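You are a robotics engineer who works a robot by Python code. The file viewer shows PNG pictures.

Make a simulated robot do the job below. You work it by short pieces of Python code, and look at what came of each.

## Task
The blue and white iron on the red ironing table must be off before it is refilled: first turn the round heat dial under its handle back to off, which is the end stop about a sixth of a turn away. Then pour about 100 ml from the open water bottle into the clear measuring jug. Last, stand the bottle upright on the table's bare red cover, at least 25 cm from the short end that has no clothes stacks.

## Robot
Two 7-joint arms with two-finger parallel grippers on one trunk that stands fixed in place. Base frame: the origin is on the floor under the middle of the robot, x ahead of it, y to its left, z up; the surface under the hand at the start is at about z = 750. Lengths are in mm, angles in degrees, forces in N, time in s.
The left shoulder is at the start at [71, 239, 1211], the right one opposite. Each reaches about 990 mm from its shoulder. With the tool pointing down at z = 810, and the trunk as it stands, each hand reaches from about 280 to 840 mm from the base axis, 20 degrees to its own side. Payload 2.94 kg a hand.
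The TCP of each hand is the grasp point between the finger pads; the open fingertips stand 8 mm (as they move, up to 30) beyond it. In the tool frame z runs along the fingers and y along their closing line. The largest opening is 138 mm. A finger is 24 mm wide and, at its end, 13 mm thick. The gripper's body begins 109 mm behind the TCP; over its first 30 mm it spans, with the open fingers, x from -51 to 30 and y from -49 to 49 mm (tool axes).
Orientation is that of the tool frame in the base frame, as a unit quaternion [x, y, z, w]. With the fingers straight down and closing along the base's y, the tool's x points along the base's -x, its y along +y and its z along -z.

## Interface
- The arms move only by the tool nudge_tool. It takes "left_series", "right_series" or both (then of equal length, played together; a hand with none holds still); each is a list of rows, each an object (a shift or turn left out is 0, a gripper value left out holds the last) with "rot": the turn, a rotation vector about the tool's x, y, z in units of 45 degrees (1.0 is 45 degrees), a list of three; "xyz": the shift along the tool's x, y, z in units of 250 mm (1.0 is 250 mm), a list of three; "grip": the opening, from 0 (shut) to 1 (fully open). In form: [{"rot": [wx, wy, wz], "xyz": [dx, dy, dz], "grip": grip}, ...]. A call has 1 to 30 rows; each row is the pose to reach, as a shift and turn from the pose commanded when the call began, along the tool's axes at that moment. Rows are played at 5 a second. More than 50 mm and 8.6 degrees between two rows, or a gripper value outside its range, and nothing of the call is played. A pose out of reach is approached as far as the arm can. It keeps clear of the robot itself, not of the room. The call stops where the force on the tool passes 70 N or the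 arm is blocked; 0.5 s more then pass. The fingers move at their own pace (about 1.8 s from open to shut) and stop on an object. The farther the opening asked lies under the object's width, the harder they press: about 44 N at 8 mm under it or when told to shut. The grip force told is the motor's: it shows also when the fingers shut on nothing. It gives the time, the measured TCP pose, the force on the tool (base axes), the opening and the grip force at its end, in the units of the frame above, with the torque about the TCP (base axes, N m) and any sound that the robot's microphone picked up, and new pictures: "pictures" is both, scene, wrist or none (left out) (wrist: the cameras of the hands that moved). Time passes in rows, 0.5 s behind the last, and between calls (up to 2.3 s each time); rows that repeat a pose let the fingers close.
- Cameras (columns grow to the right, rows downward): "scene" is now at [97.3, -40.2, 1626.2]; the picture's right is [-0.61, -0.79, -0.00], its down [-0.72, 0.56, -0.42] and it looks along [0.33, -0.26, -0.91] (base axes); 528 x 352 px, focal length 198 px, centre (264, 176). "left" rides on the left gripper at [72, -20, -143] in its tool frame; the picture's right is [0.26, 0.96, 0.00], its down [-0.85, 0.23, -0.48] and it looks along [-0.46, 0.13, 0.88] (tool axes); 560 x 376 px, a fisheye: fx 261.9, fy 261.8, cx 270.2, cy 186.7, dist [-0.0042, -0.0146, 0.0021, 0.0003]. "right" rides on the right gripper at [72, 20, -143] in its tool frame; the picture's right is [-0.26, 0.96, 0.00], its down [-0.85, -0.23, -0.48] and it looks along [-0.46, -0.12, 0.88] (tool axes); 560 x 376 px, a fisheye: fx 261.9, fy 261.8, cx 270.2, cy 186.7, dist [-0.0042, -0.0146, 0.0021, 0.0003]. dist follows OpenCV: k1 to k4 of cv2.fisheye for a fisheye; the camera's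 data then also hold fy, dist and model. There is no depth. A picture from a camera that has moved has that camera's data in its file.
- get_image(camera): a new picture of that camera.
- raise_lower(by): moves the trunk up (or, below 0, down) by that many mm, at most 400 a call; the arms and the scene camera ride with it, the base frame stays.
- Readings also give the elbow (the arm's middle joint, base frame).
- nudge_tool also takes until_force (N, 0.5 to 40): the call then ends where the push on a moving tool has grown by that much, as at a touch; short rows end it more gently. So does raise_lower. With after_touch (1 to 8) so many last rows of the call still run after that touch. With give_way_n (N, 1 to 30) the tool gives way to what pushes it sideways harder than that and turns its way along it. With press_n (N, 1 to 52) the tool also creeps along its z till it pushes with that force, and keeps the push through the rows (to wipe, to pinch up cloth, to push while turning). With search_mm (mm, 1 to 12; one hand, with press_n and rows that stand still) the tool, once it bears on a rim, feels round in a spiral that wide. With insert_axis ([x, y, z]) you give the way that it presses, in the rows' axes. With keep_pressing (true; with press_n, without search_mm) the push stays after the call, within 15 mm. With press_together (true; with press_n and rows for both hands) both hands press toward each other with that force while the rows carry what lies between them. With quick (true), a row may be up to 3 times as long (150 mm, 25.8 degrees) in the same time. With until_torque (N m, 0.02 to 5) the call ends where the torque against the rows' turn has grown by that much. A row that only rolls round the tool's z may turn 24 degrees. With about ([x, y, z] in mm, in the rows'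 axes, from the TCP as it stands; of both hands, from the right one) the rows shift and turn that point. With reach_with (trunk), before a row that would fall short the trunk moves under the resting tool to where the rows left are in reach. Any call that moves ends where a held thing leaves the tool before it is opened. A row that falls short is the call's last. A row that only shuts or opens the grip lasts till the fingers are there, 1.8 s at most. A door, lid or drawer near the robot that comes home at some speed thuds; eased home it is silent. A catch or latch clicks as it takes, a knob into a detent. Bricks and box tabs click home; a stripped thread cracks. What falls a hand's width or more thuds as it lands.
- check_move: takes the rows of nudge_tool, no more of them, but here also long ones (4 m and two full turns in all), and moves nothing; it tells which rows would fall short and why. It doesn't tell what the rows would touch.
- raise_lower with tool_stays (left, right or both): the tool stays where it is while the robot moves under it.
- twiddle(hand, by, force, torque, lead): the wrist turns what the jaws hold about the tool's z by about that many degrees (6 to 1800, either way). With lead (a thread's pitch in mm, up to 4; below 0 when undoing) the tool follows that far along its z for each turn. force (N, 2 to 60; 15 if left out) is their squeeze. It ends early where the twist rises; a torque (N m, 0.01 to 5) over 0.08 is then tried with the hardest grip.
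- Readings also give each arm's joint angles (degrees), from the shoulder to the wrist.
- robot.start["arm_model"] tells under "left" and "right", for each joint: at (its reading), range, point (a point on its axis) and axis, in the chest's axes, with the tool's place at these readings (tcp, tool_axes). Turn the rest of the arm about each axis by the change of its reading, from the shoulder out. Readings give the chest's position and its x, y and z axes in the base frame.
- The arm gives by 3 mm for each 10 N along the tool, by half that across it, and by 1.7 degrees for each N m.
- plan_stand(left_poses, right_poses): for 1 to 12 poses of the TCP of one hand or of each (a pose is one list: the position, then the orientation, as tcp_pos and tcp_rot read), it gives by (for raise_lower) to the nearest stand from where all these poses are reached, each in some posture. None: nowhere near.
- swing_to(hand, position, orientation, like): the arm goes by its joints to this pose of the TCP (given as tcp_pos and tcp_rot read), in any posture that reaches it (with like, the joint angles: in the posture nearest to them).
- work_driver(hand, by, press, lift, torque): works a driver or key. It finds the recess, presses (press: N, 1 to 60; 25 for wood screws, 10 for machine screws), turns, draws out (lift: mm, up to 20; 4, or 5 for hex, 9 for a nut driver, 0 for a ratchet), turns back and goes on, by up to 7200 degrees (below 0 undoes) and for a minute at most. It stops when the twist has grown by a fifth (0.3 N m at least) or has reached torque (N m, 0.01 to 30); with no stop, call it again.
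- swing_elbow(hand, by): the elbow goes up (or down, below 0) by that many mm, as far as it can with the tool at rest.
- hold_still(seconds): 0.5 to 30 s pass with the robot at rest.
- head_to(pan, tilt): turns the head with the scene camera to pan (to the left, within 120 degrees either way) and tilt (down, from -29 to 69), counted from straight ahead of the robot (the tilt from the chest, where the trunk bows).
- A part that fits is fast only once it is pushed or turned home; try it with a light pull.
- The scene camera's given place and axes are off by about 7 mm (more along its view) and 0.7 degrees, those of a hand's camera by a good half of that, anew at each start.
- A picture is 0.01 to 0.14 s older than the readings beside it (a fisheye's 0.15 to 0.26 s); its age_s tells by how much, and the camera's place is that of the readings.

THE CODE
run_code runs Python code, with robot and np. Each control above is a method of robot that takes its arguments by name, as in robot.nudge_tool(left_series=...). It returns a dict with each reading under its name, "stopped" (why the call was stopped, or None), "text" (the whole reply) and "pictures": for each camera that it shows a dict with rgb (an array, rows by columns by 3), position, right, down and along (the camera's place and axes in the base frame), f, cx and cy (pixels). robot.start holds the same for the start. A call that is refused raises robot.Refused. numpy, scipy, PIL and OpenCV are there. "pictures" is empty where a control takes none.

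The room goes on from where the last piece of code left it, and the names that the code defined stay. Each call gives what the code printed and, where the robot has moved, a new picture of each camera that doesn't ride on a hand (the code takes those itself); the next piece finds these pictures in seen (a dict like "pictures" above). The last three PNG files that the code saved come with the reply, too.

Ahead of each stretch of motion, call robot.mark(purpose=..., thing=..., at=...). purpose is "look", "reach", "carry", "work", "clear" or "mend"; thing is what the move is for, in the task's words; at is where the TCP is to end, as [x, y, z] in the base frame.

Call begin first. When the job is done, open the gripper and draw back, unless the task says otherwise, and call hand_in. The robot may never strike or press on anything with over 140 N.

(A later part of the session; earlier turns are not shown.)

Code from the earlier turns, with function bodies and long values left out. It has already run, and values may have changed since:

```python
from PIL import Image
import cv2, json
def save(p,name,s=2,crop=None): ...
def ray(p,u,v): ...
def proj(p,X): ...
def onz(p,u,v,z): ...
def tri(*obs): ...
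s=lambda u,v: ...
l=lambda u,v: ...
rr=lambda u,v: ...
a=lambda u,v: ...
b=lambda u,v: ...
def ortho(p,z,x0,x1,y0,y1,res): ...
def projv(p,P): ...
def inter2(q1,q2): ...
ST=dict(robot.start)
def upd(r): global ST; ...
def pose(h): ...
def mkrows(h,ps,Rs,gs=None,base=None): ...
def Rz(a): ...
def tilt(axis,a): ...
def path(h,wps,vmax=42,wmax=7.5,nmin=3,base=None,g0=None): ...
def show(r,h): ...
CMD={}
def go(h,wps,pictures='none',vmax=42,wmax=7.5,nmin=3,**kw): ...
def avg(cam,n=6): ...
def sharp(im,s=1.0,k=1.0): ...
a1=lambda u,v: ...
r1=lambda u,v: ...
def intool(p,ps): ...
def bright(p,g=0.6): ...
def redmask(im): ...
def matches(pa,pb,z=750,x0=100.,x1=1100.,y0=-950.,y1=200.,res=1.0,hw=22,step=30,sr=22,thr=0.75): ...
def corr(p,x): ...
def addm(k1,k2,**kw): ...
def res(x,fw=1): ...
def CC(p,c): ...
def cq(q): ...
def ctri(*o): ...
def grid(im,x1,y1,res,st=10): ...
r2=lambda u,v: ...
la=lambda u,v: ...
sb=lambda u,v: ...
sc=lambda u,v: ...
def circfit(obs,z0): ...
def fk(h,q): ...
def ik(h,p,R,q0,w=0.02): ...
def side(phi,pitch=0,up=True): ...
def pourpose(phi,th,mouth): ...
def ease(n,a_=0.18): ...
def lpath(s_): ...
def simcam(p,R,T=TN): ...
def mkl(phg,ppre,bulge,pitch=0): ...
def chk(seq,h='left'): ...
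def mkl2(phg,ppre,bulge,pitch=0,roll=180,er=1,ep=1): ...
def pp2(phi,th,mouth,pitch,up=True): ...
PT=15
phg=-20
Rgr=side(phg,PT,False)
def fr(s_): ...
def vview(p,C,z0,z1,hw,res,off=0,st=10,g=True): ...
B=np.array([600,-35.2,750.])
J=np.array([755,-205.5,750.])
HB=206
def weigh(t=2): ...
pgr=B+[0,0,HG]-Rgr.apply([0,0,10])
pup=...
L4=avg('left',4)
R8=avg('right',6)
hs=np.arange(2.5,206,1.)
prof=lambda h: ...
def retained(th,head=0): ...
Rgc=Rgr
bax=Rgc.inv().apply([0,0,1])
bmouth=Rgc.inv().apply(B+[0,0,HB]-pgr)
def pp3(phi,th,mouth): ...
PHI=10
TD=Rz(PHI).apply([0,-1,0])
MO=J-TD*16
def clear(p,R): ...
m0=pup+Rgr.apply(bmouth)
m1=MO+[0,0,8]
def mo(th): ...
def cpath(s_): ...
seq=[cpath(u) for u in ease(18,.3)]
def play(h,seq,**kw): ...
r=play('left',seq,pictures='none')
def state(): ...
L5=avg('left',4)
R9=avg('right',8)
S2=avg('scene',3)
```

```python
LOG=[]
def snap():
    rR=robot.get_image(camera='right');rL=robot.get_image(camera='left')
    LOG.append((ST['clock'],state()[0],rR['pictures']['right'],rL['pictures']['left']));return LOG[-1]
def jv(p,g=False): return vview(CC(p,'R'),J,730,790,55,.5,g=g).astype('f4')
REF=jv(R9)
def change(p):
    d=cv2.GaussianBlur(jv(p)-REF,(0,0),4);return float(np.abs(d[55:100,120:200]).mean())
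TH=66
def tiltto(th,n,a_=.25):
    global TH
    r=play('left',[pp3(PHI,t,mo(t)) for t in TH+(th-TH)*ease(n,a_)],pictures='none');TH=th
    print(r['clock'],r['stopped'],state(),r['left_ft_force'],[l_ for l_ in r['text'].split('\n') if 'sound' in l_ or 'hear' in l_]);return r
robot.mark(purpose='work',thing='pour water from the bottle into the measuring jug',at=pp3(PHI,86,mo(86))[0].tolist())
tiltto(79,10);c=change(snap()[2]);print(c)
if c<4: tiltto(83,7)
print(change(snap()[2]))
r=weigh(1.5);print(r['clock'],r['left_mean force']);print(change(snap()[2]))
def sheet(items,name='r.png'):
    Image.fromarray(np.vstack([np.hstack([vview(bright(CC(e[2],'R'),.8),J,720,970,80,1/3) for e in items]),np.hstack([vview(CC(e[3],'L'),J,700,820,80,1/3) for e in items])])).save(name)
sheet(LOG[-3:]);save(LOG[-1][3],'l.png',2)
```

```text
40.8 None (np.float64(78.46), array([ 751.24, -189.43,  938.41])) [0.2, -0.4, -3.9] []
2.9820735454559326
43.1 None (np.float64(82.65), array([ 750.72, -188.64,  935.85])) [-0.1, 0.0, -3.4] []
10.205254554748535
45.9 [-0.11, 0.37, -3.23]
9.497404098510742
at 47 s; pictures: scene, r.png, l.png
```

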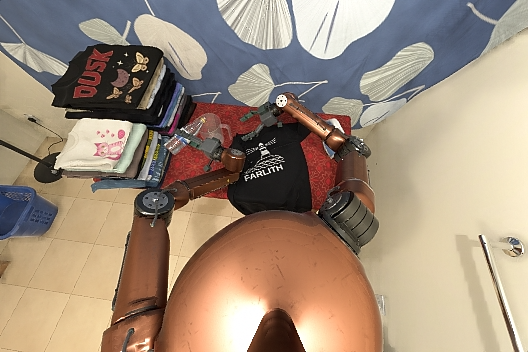

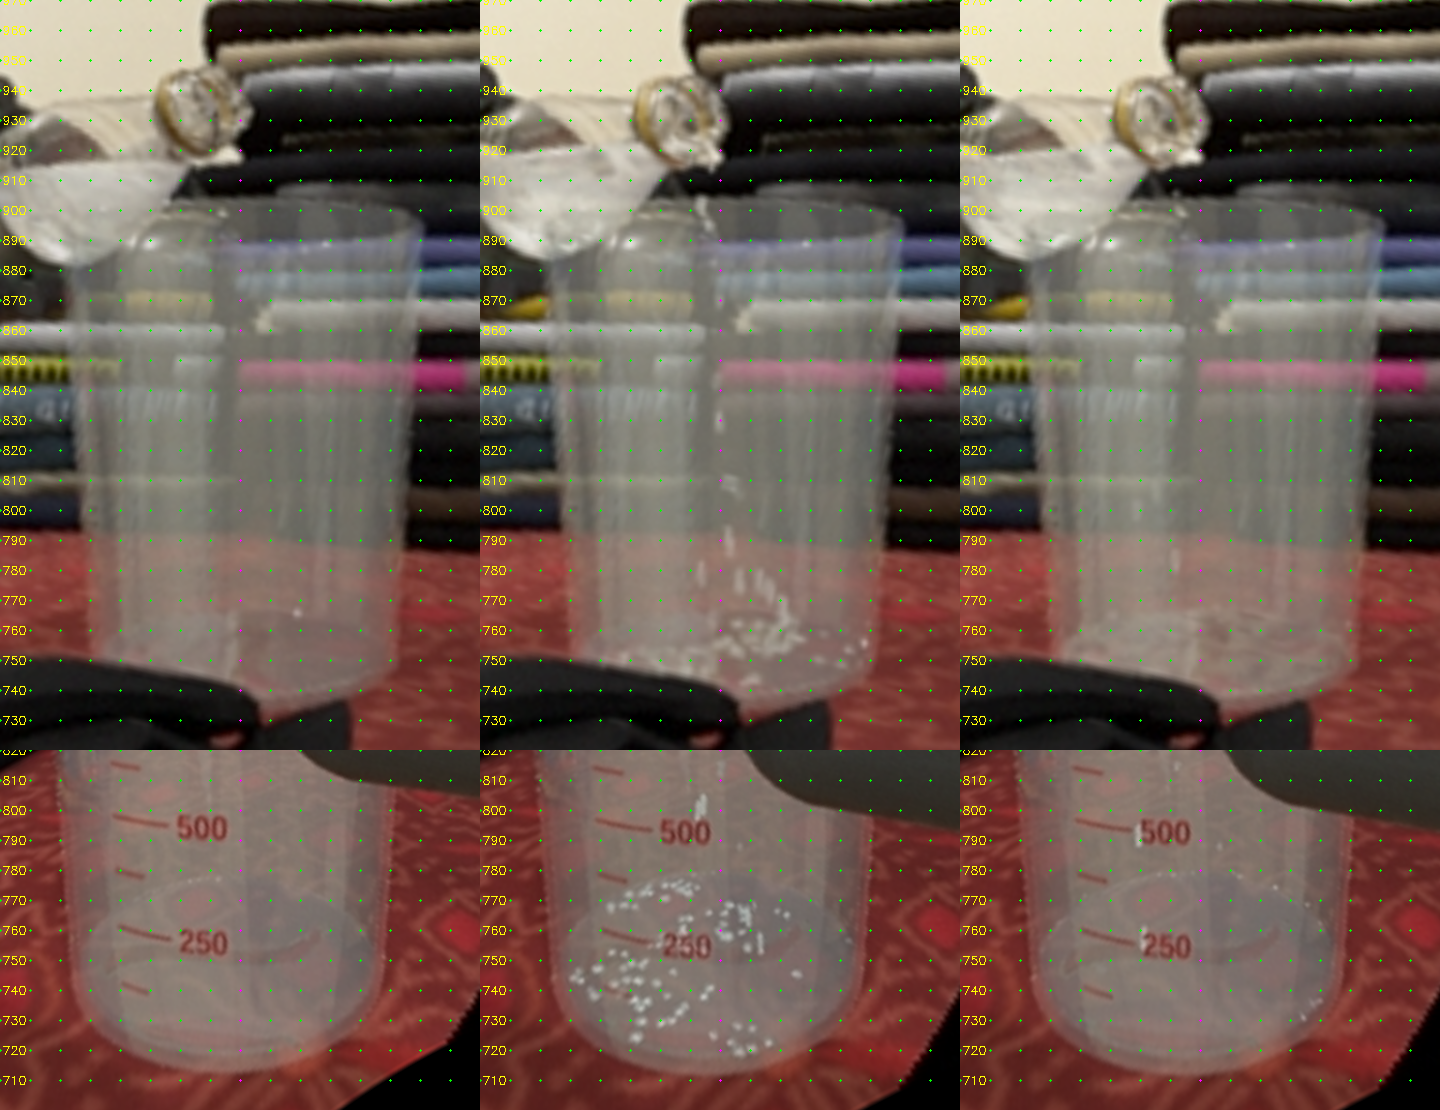

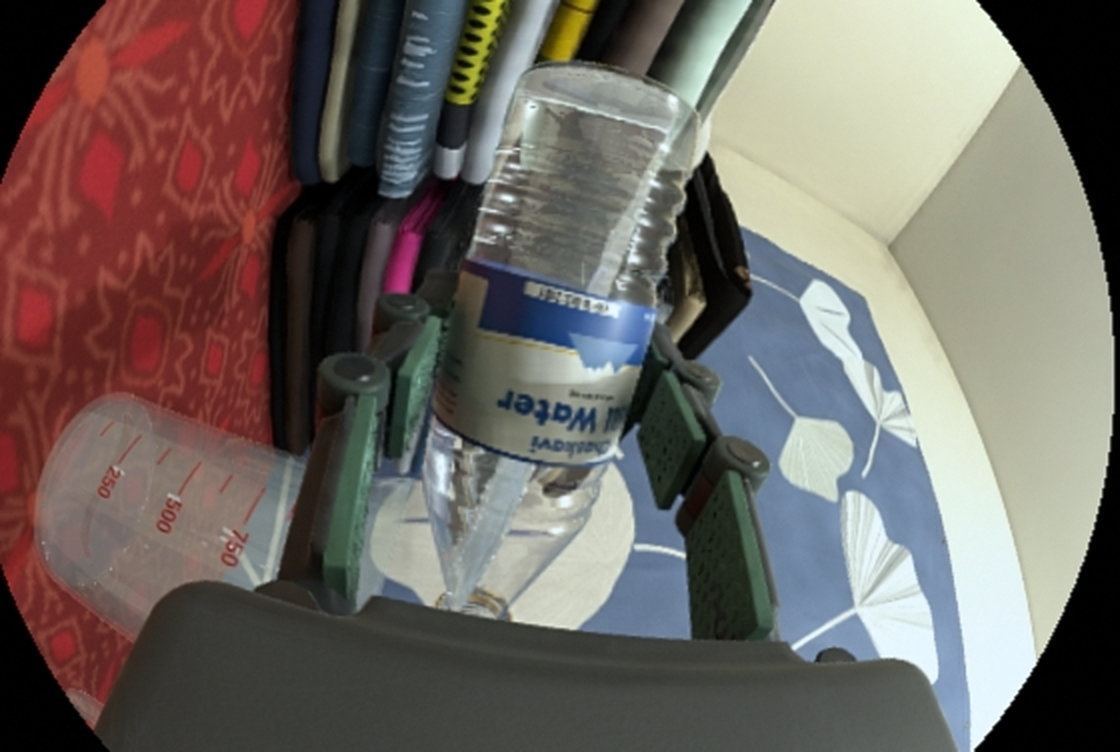

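```python
def snapavg(n=3):
    LOG.append((ST['clock'],state()[0],avg('right',n),avg('left',n)));return LOG[-1]
E1=snapavg(1)
tiltto(85.7,6);snap()
r=weigh(2.5);print(r['clock'],r['left_mean force'])
E2=snapavg(2)
def enh(im,lo=70,hi=190): return np.clip((im.astype('f4')-lo)*255/(hi-lo),0,255).astype('u1')
def gridv(im,z1,res,hw):
    im=im.copy()
    for k in range(0,im.shape[0],int(round(5/res))):
        cv2.putText(im,str(int(round(z1-k*res))),(2,k+4),0,.4,(255,255,0))
        for j in range(0,im.shape[1],int(round(20/res))): cv2.circle(im,(j,k),1,(0,255,0),-1)
    return im
def sheet2(items,name='r.png'):
    Image.fromarray(np.vstack([np.hstack([gridv(enh(vview(CC(e[2],'R'),J,730,790,60,.2,g=False),50,170),790,.2,60) for e in items]),np.hstack([gridv(enh(vview(CC(e[3],'L'),J,705,805,60,.2,g=False),70,160),805,.2,60) for e in items])])).save(name)
sheet2([LOG[0],E1,E2]);sheet(LOG[-3:],'r2.png')
```

```text
52.5 None (np.float64(85.41), array([ 751.08, -189.47,  935.53])) [-0.6, -0.1, -2.9] []
56.3 [-0.09, 0.12, -2.79]
at 58 s; pictures: scene, r.png, r2.png
```

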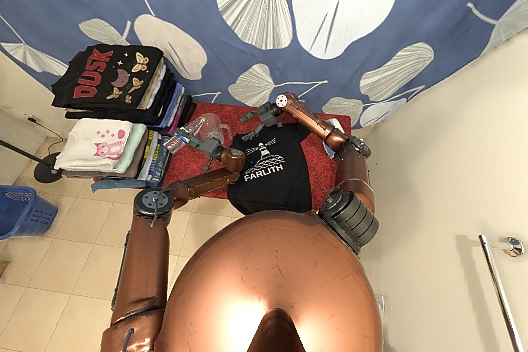

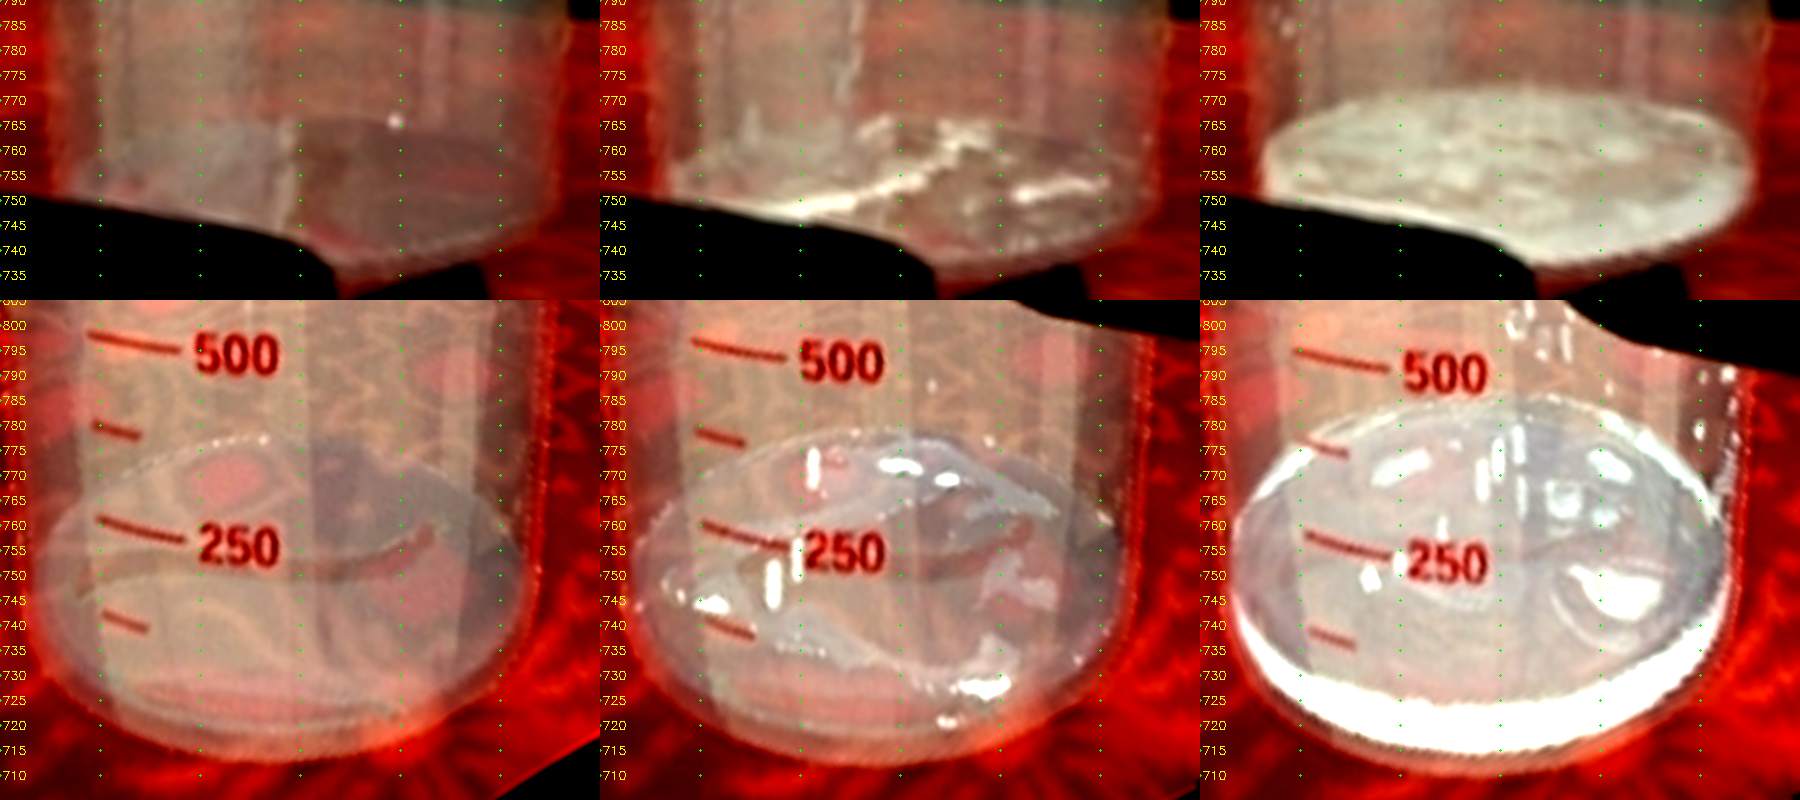

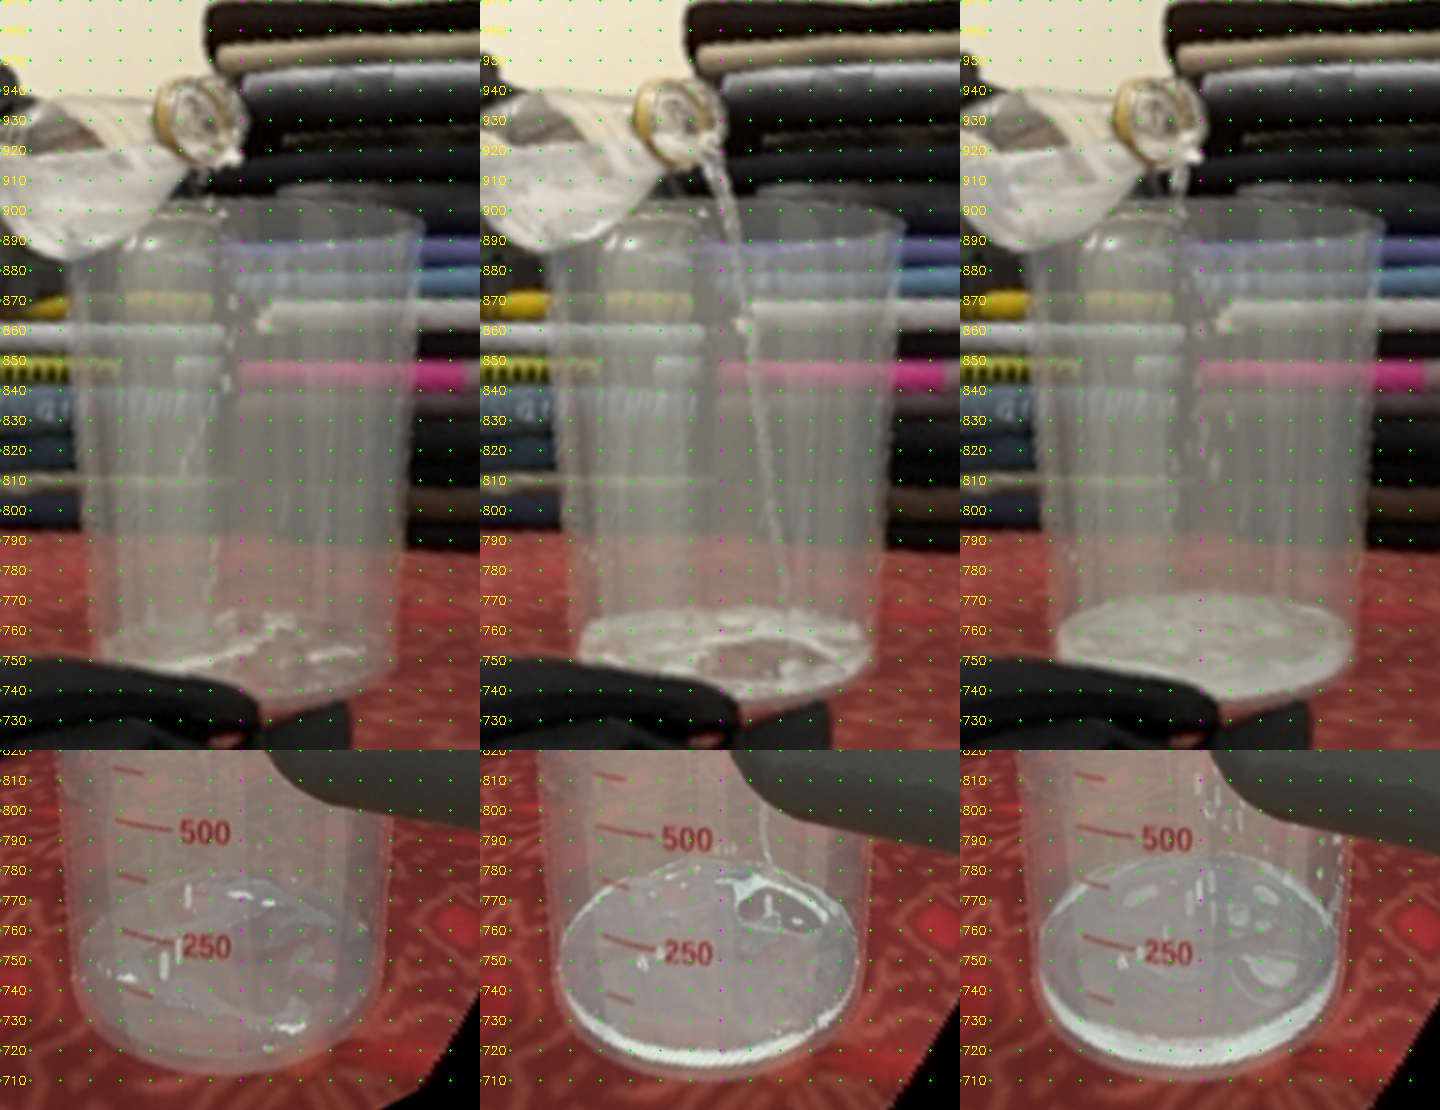

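```python
E3=snapavg(2)
def unwrap(p,Jc,az0,az1,z0=742,z1=825,res=.1,r0=49.5):
    A,Z=np.meshgrid(np.radians(np.linspace(az0,az1,560)),np.arange(z1,z0,-res));rr_=r0+(Z-750)*0.07
    uv=projv(p,np.stack([Jc[0]+rr_*np.cos(A),Jc[1]+rr_*np.sin(A),Z],-1))
    return cv2.remap(p['rgb'],uv[...,0].astype('f4'),uv[...,1].astype('f4'),cv2.INTER_CUBIC)
def Jl(p,lat=-3):
    d=J[:2]-p['position'][:2];d/=np.linalg.norm(d);return J[:2]+lat*np.array([d[1],-d[0]])
def sheet3(items,name='u.png'):
    Image.fromarray(np.hstack([gridv(enh(unwrap(CC(e[3],'L'),Jl(e[3]),105,205),60,210),825,.1,0) for e in items])).save(name)
print(CC(E3[3],'L')['position'])
sheet3([LOG[0],E2,E3]);sheet2([LOG[0],E2,E3])
```

```text
[562.   -70.91 903.51]
at 63 s; pictures: u.png, r.png
```

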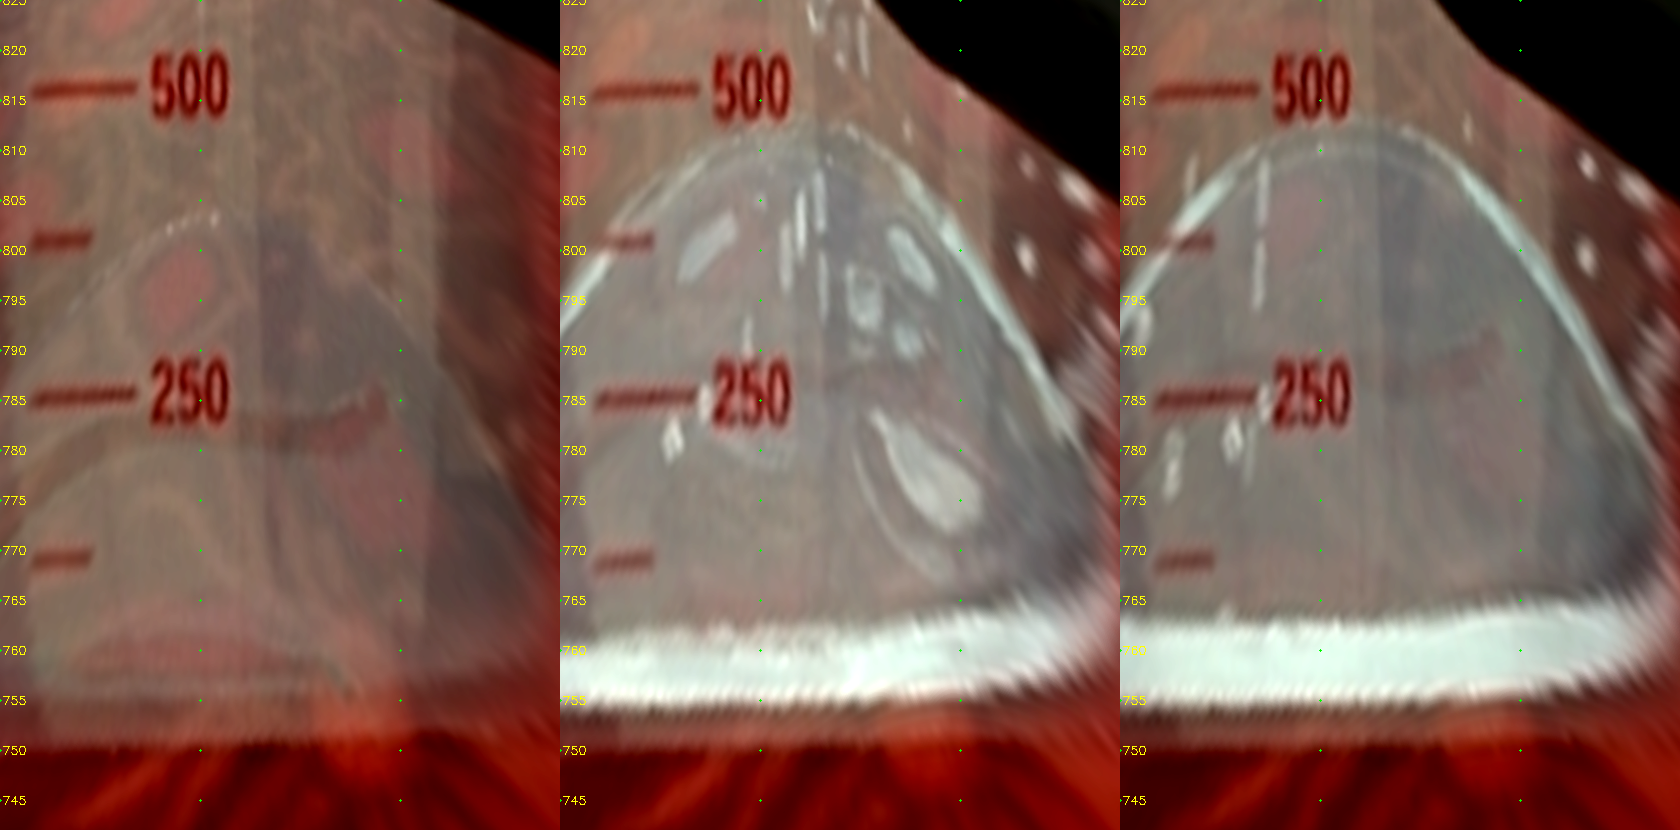

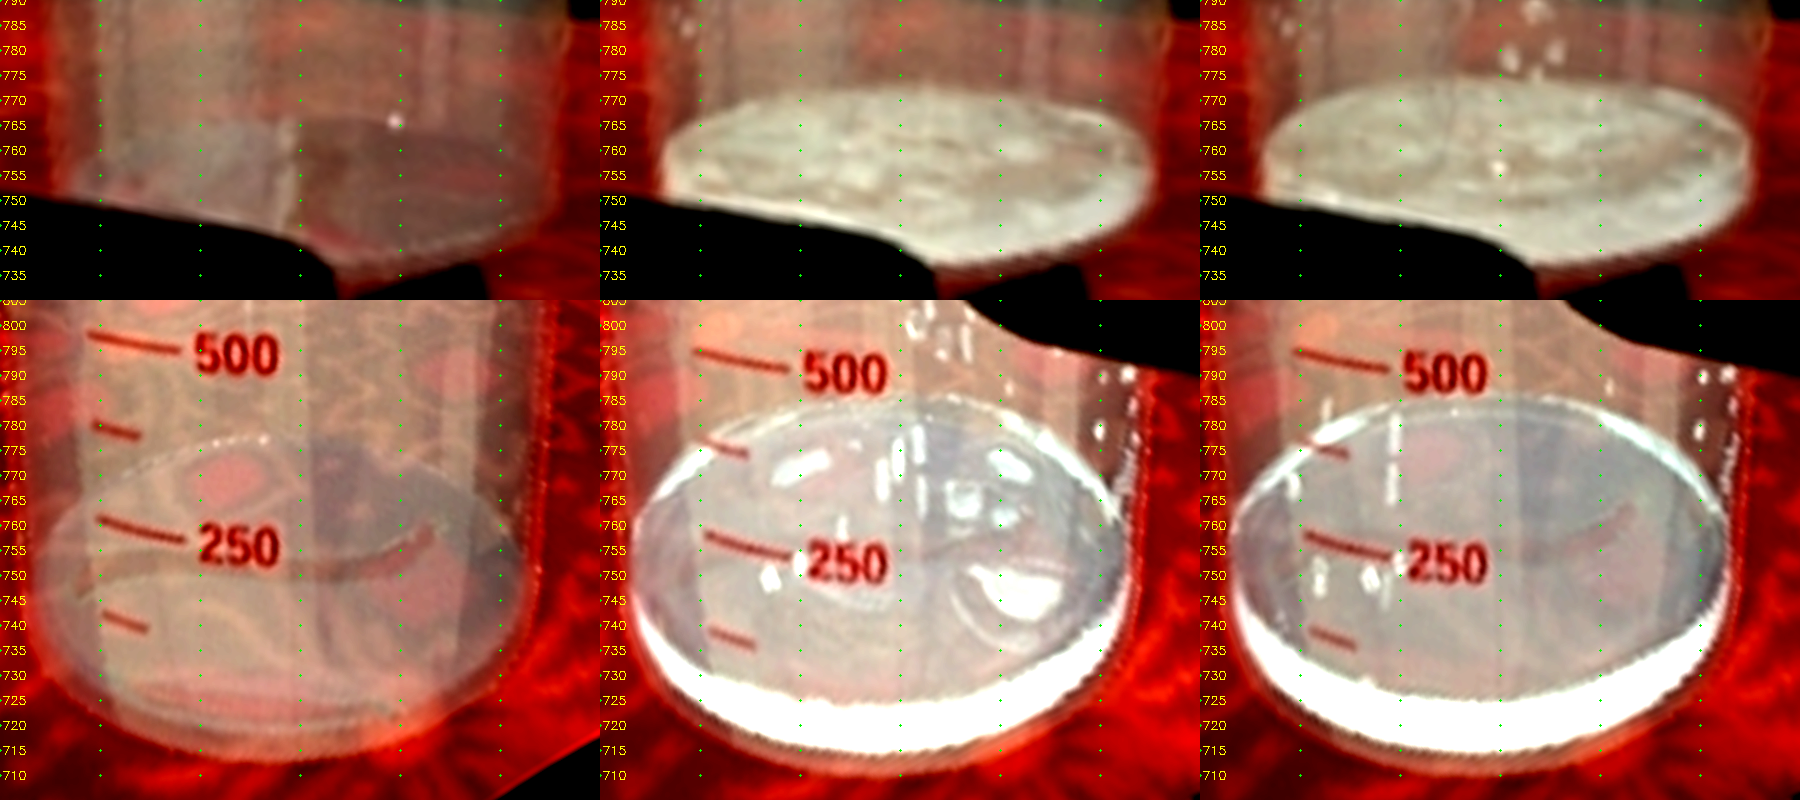

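```python
def level(e):
    U=unwrap(CC(e[3],'L'),Jl(e[3]),105,205).astype('f4');g=np.median(U[:,40:240,1],1);z=825-.1*np.arange(len(g))
    i=np.argmin(abs(z-758));hi=g[i-15:i+15].mean();lo=np.median(g[(z>774)&(z<781)]);lo2=g[np.argmin(abs(z-752))]
    k=i
    while k>0 and g[k]>(hi+lo)/2:k-=1
    m=i
    while m<len(g)-1 and g[m]>(hi+lo2)/2:m+=1
    return round(z[k],1),round(z[m],1),round((z[k]-z[m])*7.4)
print(level(E2),level(E3))
tiltto(87.6,5)
r=weigh(2);print(r['clock'],r['left_mean force'])
E4=snap();print(level(E4))
r=weigh(1.5);print(r['clock'],r['left_mean force'])
E5=snap();print(level(E5))
sheet3([E3,E4,E5]);sheet2([E3,E4,E5])
```

```text
(np.float64(761.6), np.float64(754.5), 53) (np.float64(762.6), np.float64(754.7), 58)
66.8 None (np.float64(87.35), array([ 751.36, -189.68,  934.9 ])) [1.3, -0.3, -2.6] []
69.1 [-0.1, 0.21, -2.4]
(np.float64(768.7), np.float64(756.3), 92)
72.0 [-0.03, 0.1, -2.13]
(np.float64(770.9), np.float64(756.3), 108)
at 73 s; pictures: scene, u.png, r.png
```

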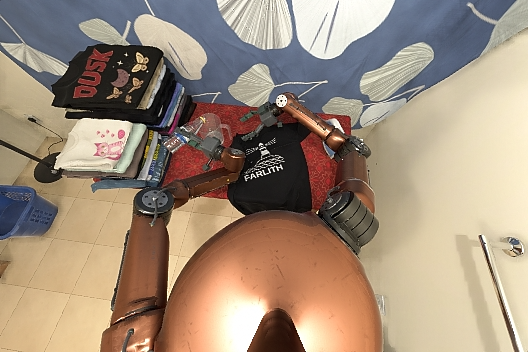

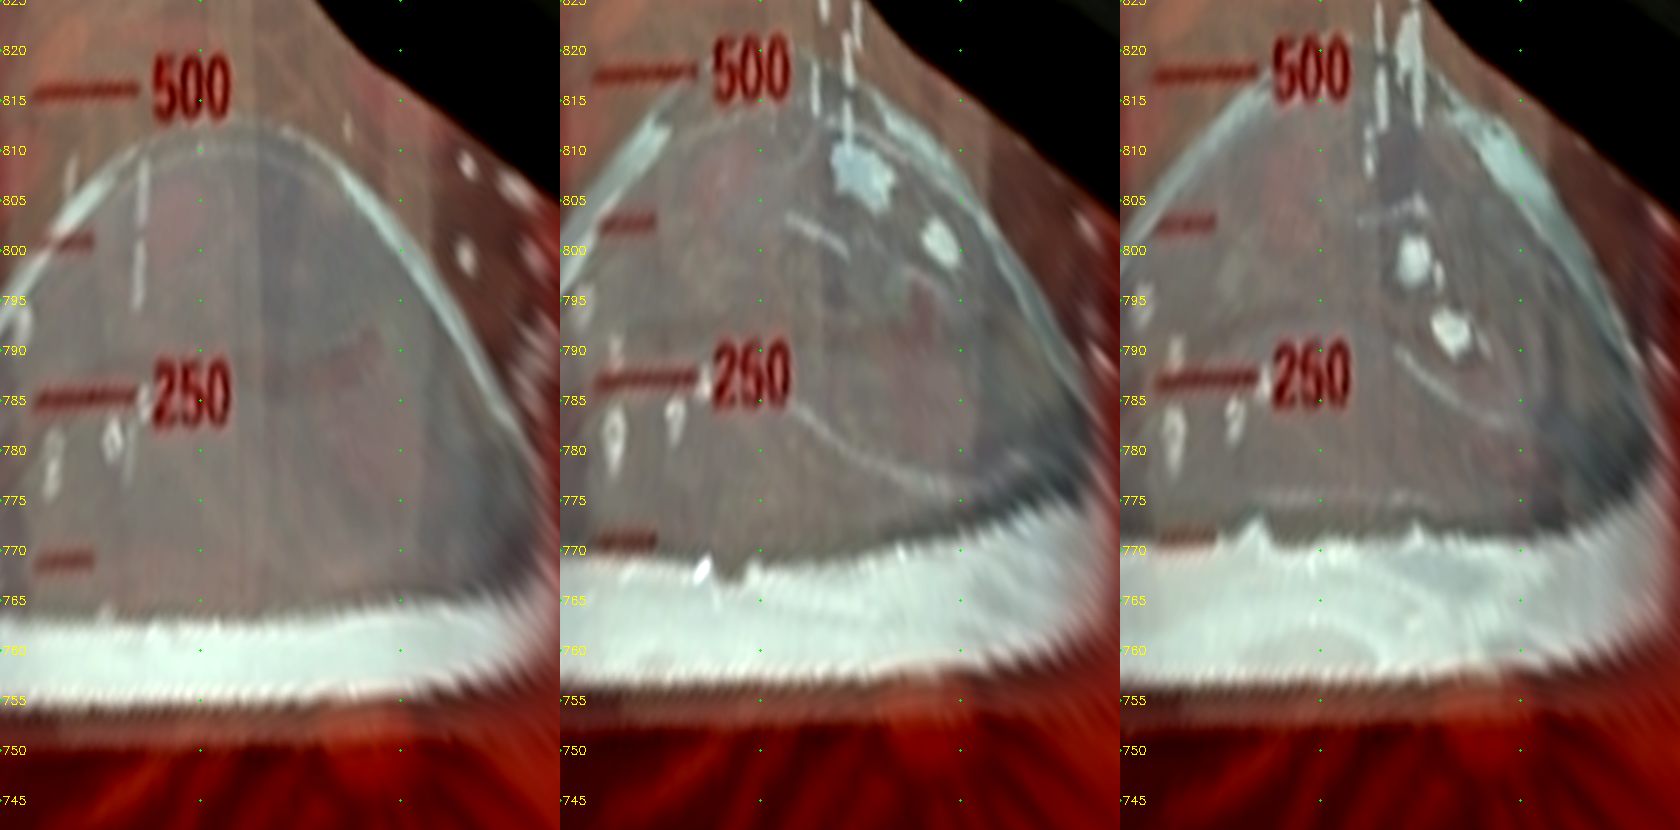

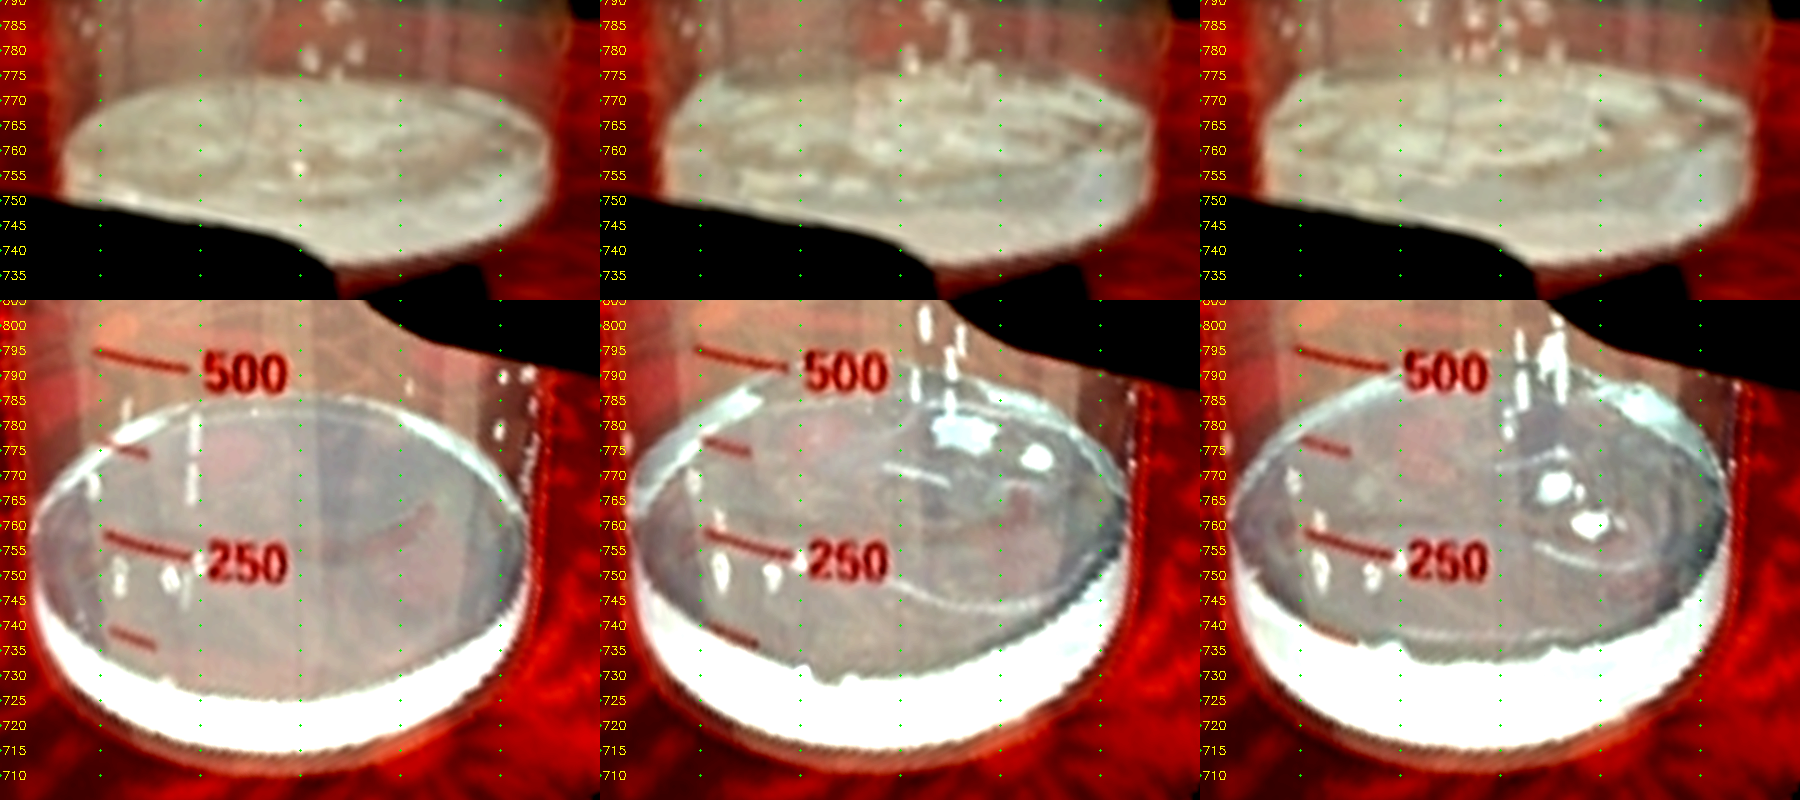

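```python
r=play('left',[pp3(PHI,t,mo(t)) for t in [85.5,82,78,74,70.5,68,66.5,66]],pictures='none');TH=66;print(r['clock'],r['stopped'],state())
r=weigh(3);print(r['clock'],r['left_mean force'])
E6=snapavg(3);print(level(E6))
sheet3([LOG[0],E5,E6]);sheet2([LOG[0],E5,E6])
```

```text
78.0 None (np.float64(65.79), array([ 750.7 , -189.83,  953.62]))
81.0 [0.01, 0.01, -1.93]
(np.float64(769.7), np.float64(754.2), 115)
at 81 s; pictures: scene, u.png, r.png
```

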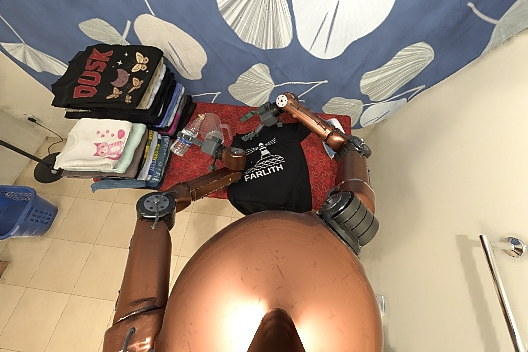

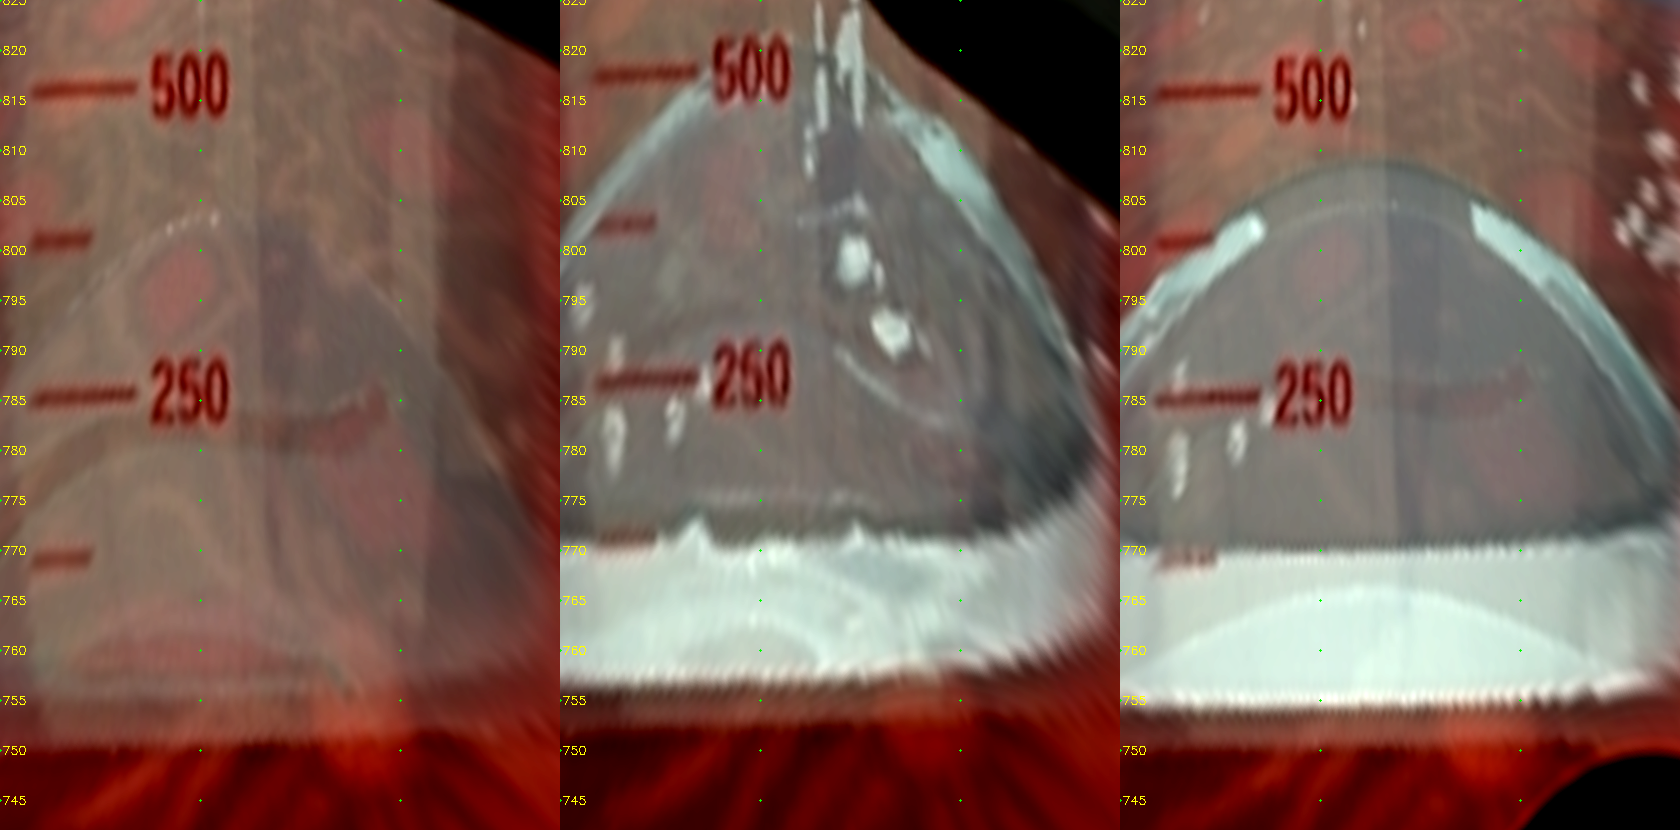

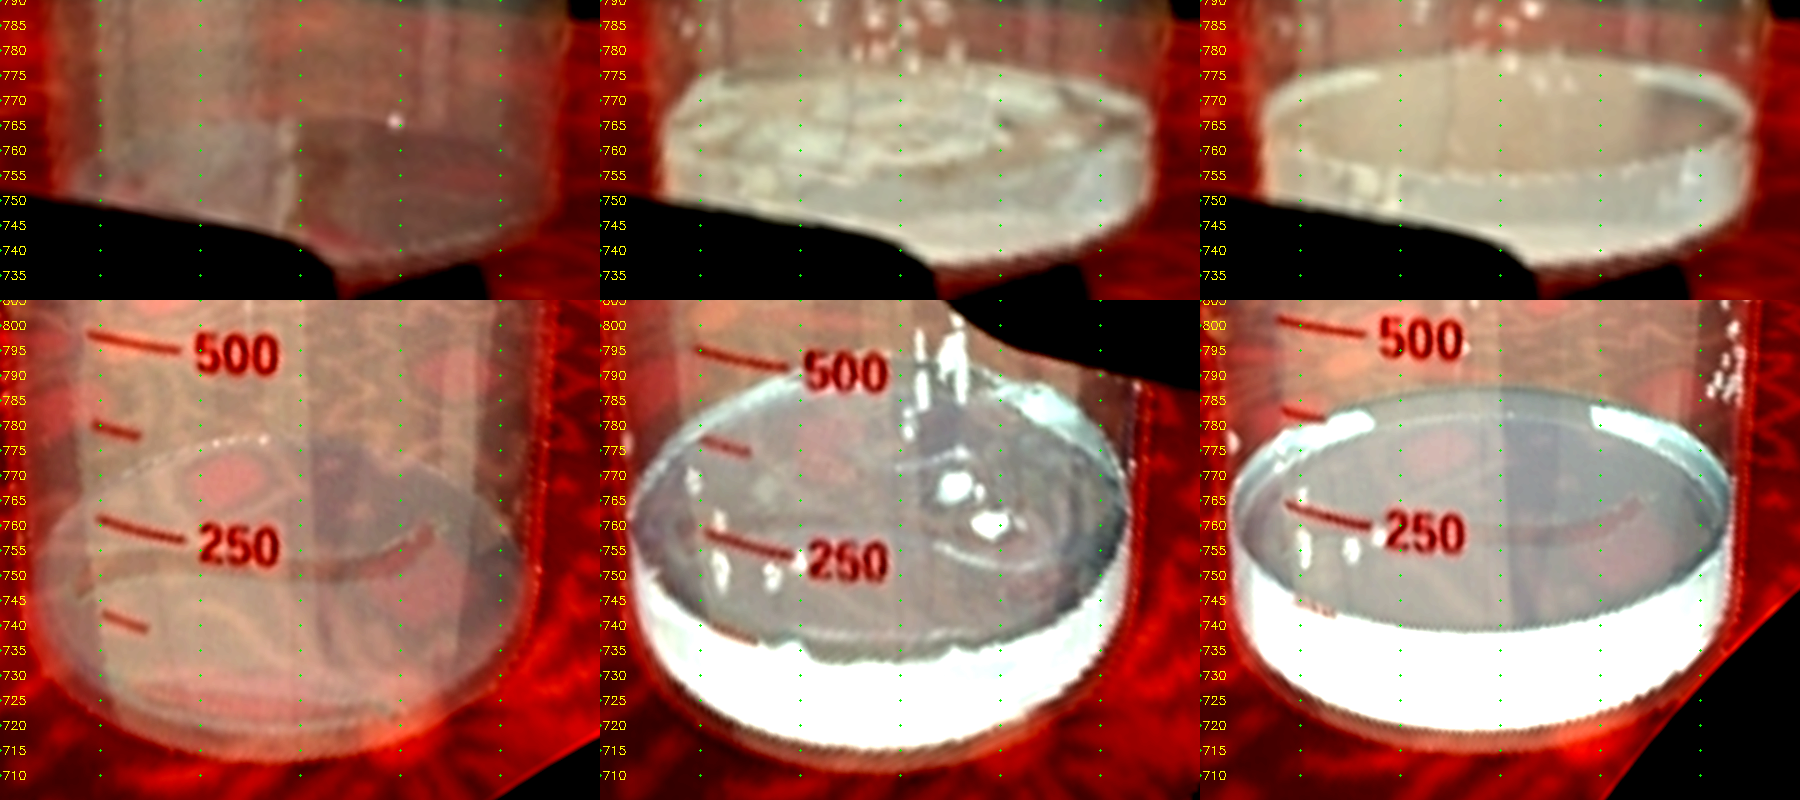

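```python
pset=pgr+[12,-10,0];pab=pset+[0,0,7];m0=pset+[0,0,24]+Rgr.apply(bmouth)
us=1-ease(17,.25);seq=[]
for u in us:
    p,R=cpath(u);seq.append((p-[0,0,17*max(0,1-u/.2)**2],R))
print([clear(*q)[0] for q in seq]);print([round((q[0]+q[1].apply(bmouth-206*bax))[2]-32*np.sqrt(max(0,1-q[1].apply(bax)[2]**2))) for q in seq])
robot.mark(purpose='carry',thing='water bottle',at=pset.tolist())
r=play('left',seq,pictures='none');show(r,'left')
if not r['stopped']:
    r=play('left',[(pab-[0,0,d],Rgr) for d in [2,4,5.5,6.5,7.5,8.5,9.5,10.5,11.5]],until_force=2.5,pictures='none');show(r,'left');print(state())
L7=avg('left',2);save(L7,'l.png',2)
```

```text
[11, 12, 15, 18, 23, 29, 35, 42, 49, 58, 69, 80, 94, 105, 115, 121, 123]
[840, 838, 834, 828, 821, 814, 808, 802, 796, 791, 786, 782, 778, 771, 764, 759, 757]
stopped None | t 84.8
  tcp_pos [604.1, -42.4, 845.6]
  tcp_rot [0.137, 0.782, -0.107, 0.598]
  ft_force [-0.1, 0.4, -2.2]
  ft_torque [-0.02, 0.03, 0.0]
  width 61.2
  grip_force 15.5
  joint angles [61.5, 34.8, -99.6, 107.3, -29.8, -72.1, 111.8]
  elbow [376.9, 379.4, 1016.6]
  > left joints allow a turn about the tool's z of: [330.0, -140.0]
  > trunk travel left (down, up): [-352.0, 382.0]
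  > chest position: [30.9, 0.6, 1180.7]
stopped stopped in row 9 (left hand): the force on the tool changed by as much as was asked; the commanded pose now lies on the row's line, as far along as the tool got | t 87.3
  tcp_pos [602.6, -42.0, 838.4]
  tcp_rot [0.137, 0.782, -0.107, 0.598]
  ft_force [0.0, -0.4, -1.8]
  ft_torque [0.01, 0.03, -0.01]
  width 61.2
  grip_force 15.3
  joint angles [60.8, 34.3, -99.6, 106.3, -30.5, -71.8, 112.1]
  elbow [376.4, 377.2, 1009.0]
  > left joints allow a turn about the tool's z of: [330.0, -140.0]
  > trunk travel left (down, up): [-352.0, 382.0]
  > chest position: [30.7, 0.6, 1180.7]
  > stopped in row 9 (left hand): the force on the tool changed by as much as was asked; the commanded pose now lies on the row's line, as far along as the tool got
(np.float64(0.25), array([612.1 , -45.03, 953.78]))
at 87 s; pictures: scene, l.png
```

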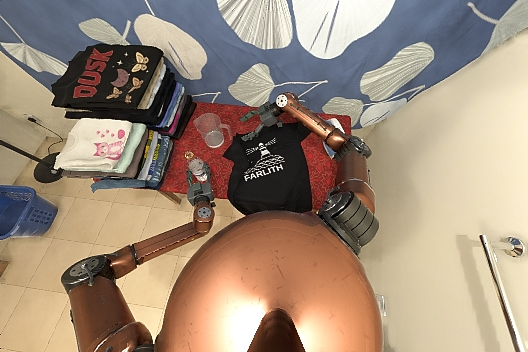

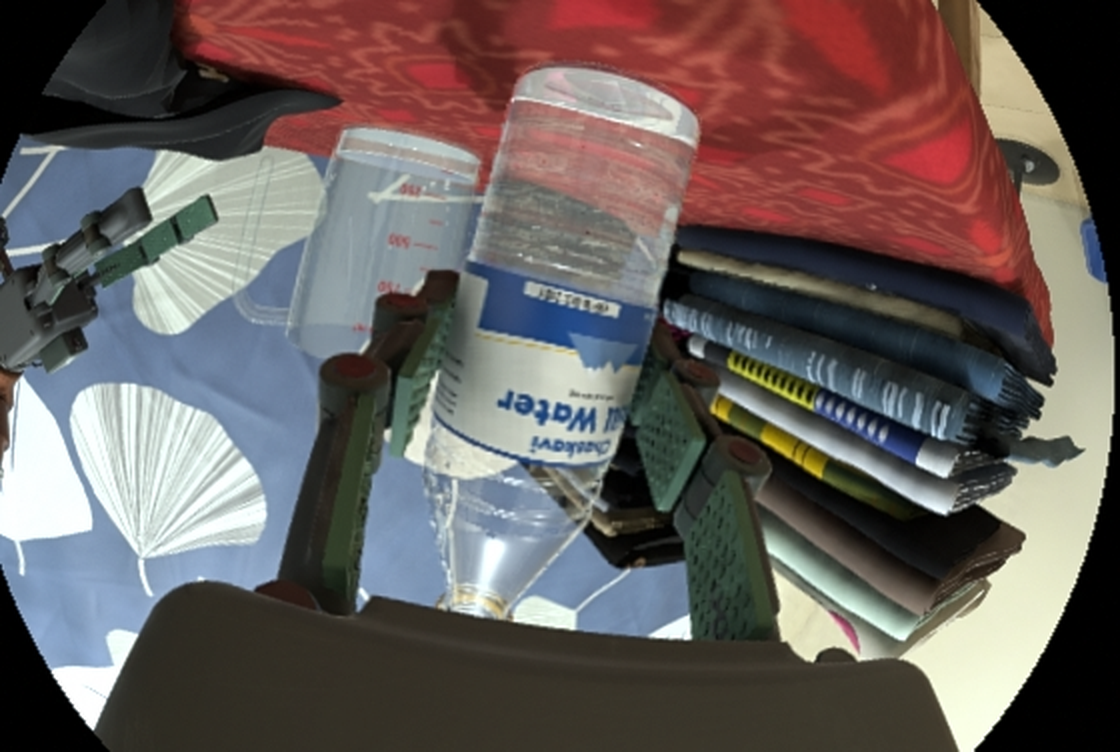

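```python
L8=avg('left',8);R10=avg('right',6)
q=CC(L8,'L');print(q['position'])
U=unwrap(q,Jl(q,-2),100,200)
U2=unwrap(CC(R10,'R'),Jl(R10,1),200,300)
Image.fromarray(np.hstack([gridv(enh(U,60,210),825,.1,0),gridv(enh(U2,40,190),825,.1,0)])).save('u.png')
Image.fromarray(vview(q,J,730,830,70,.125)).save('v.png')
```

```text
[449.78  -7.2  802.48]
at 87 s; pictures: u.png, v.png
```

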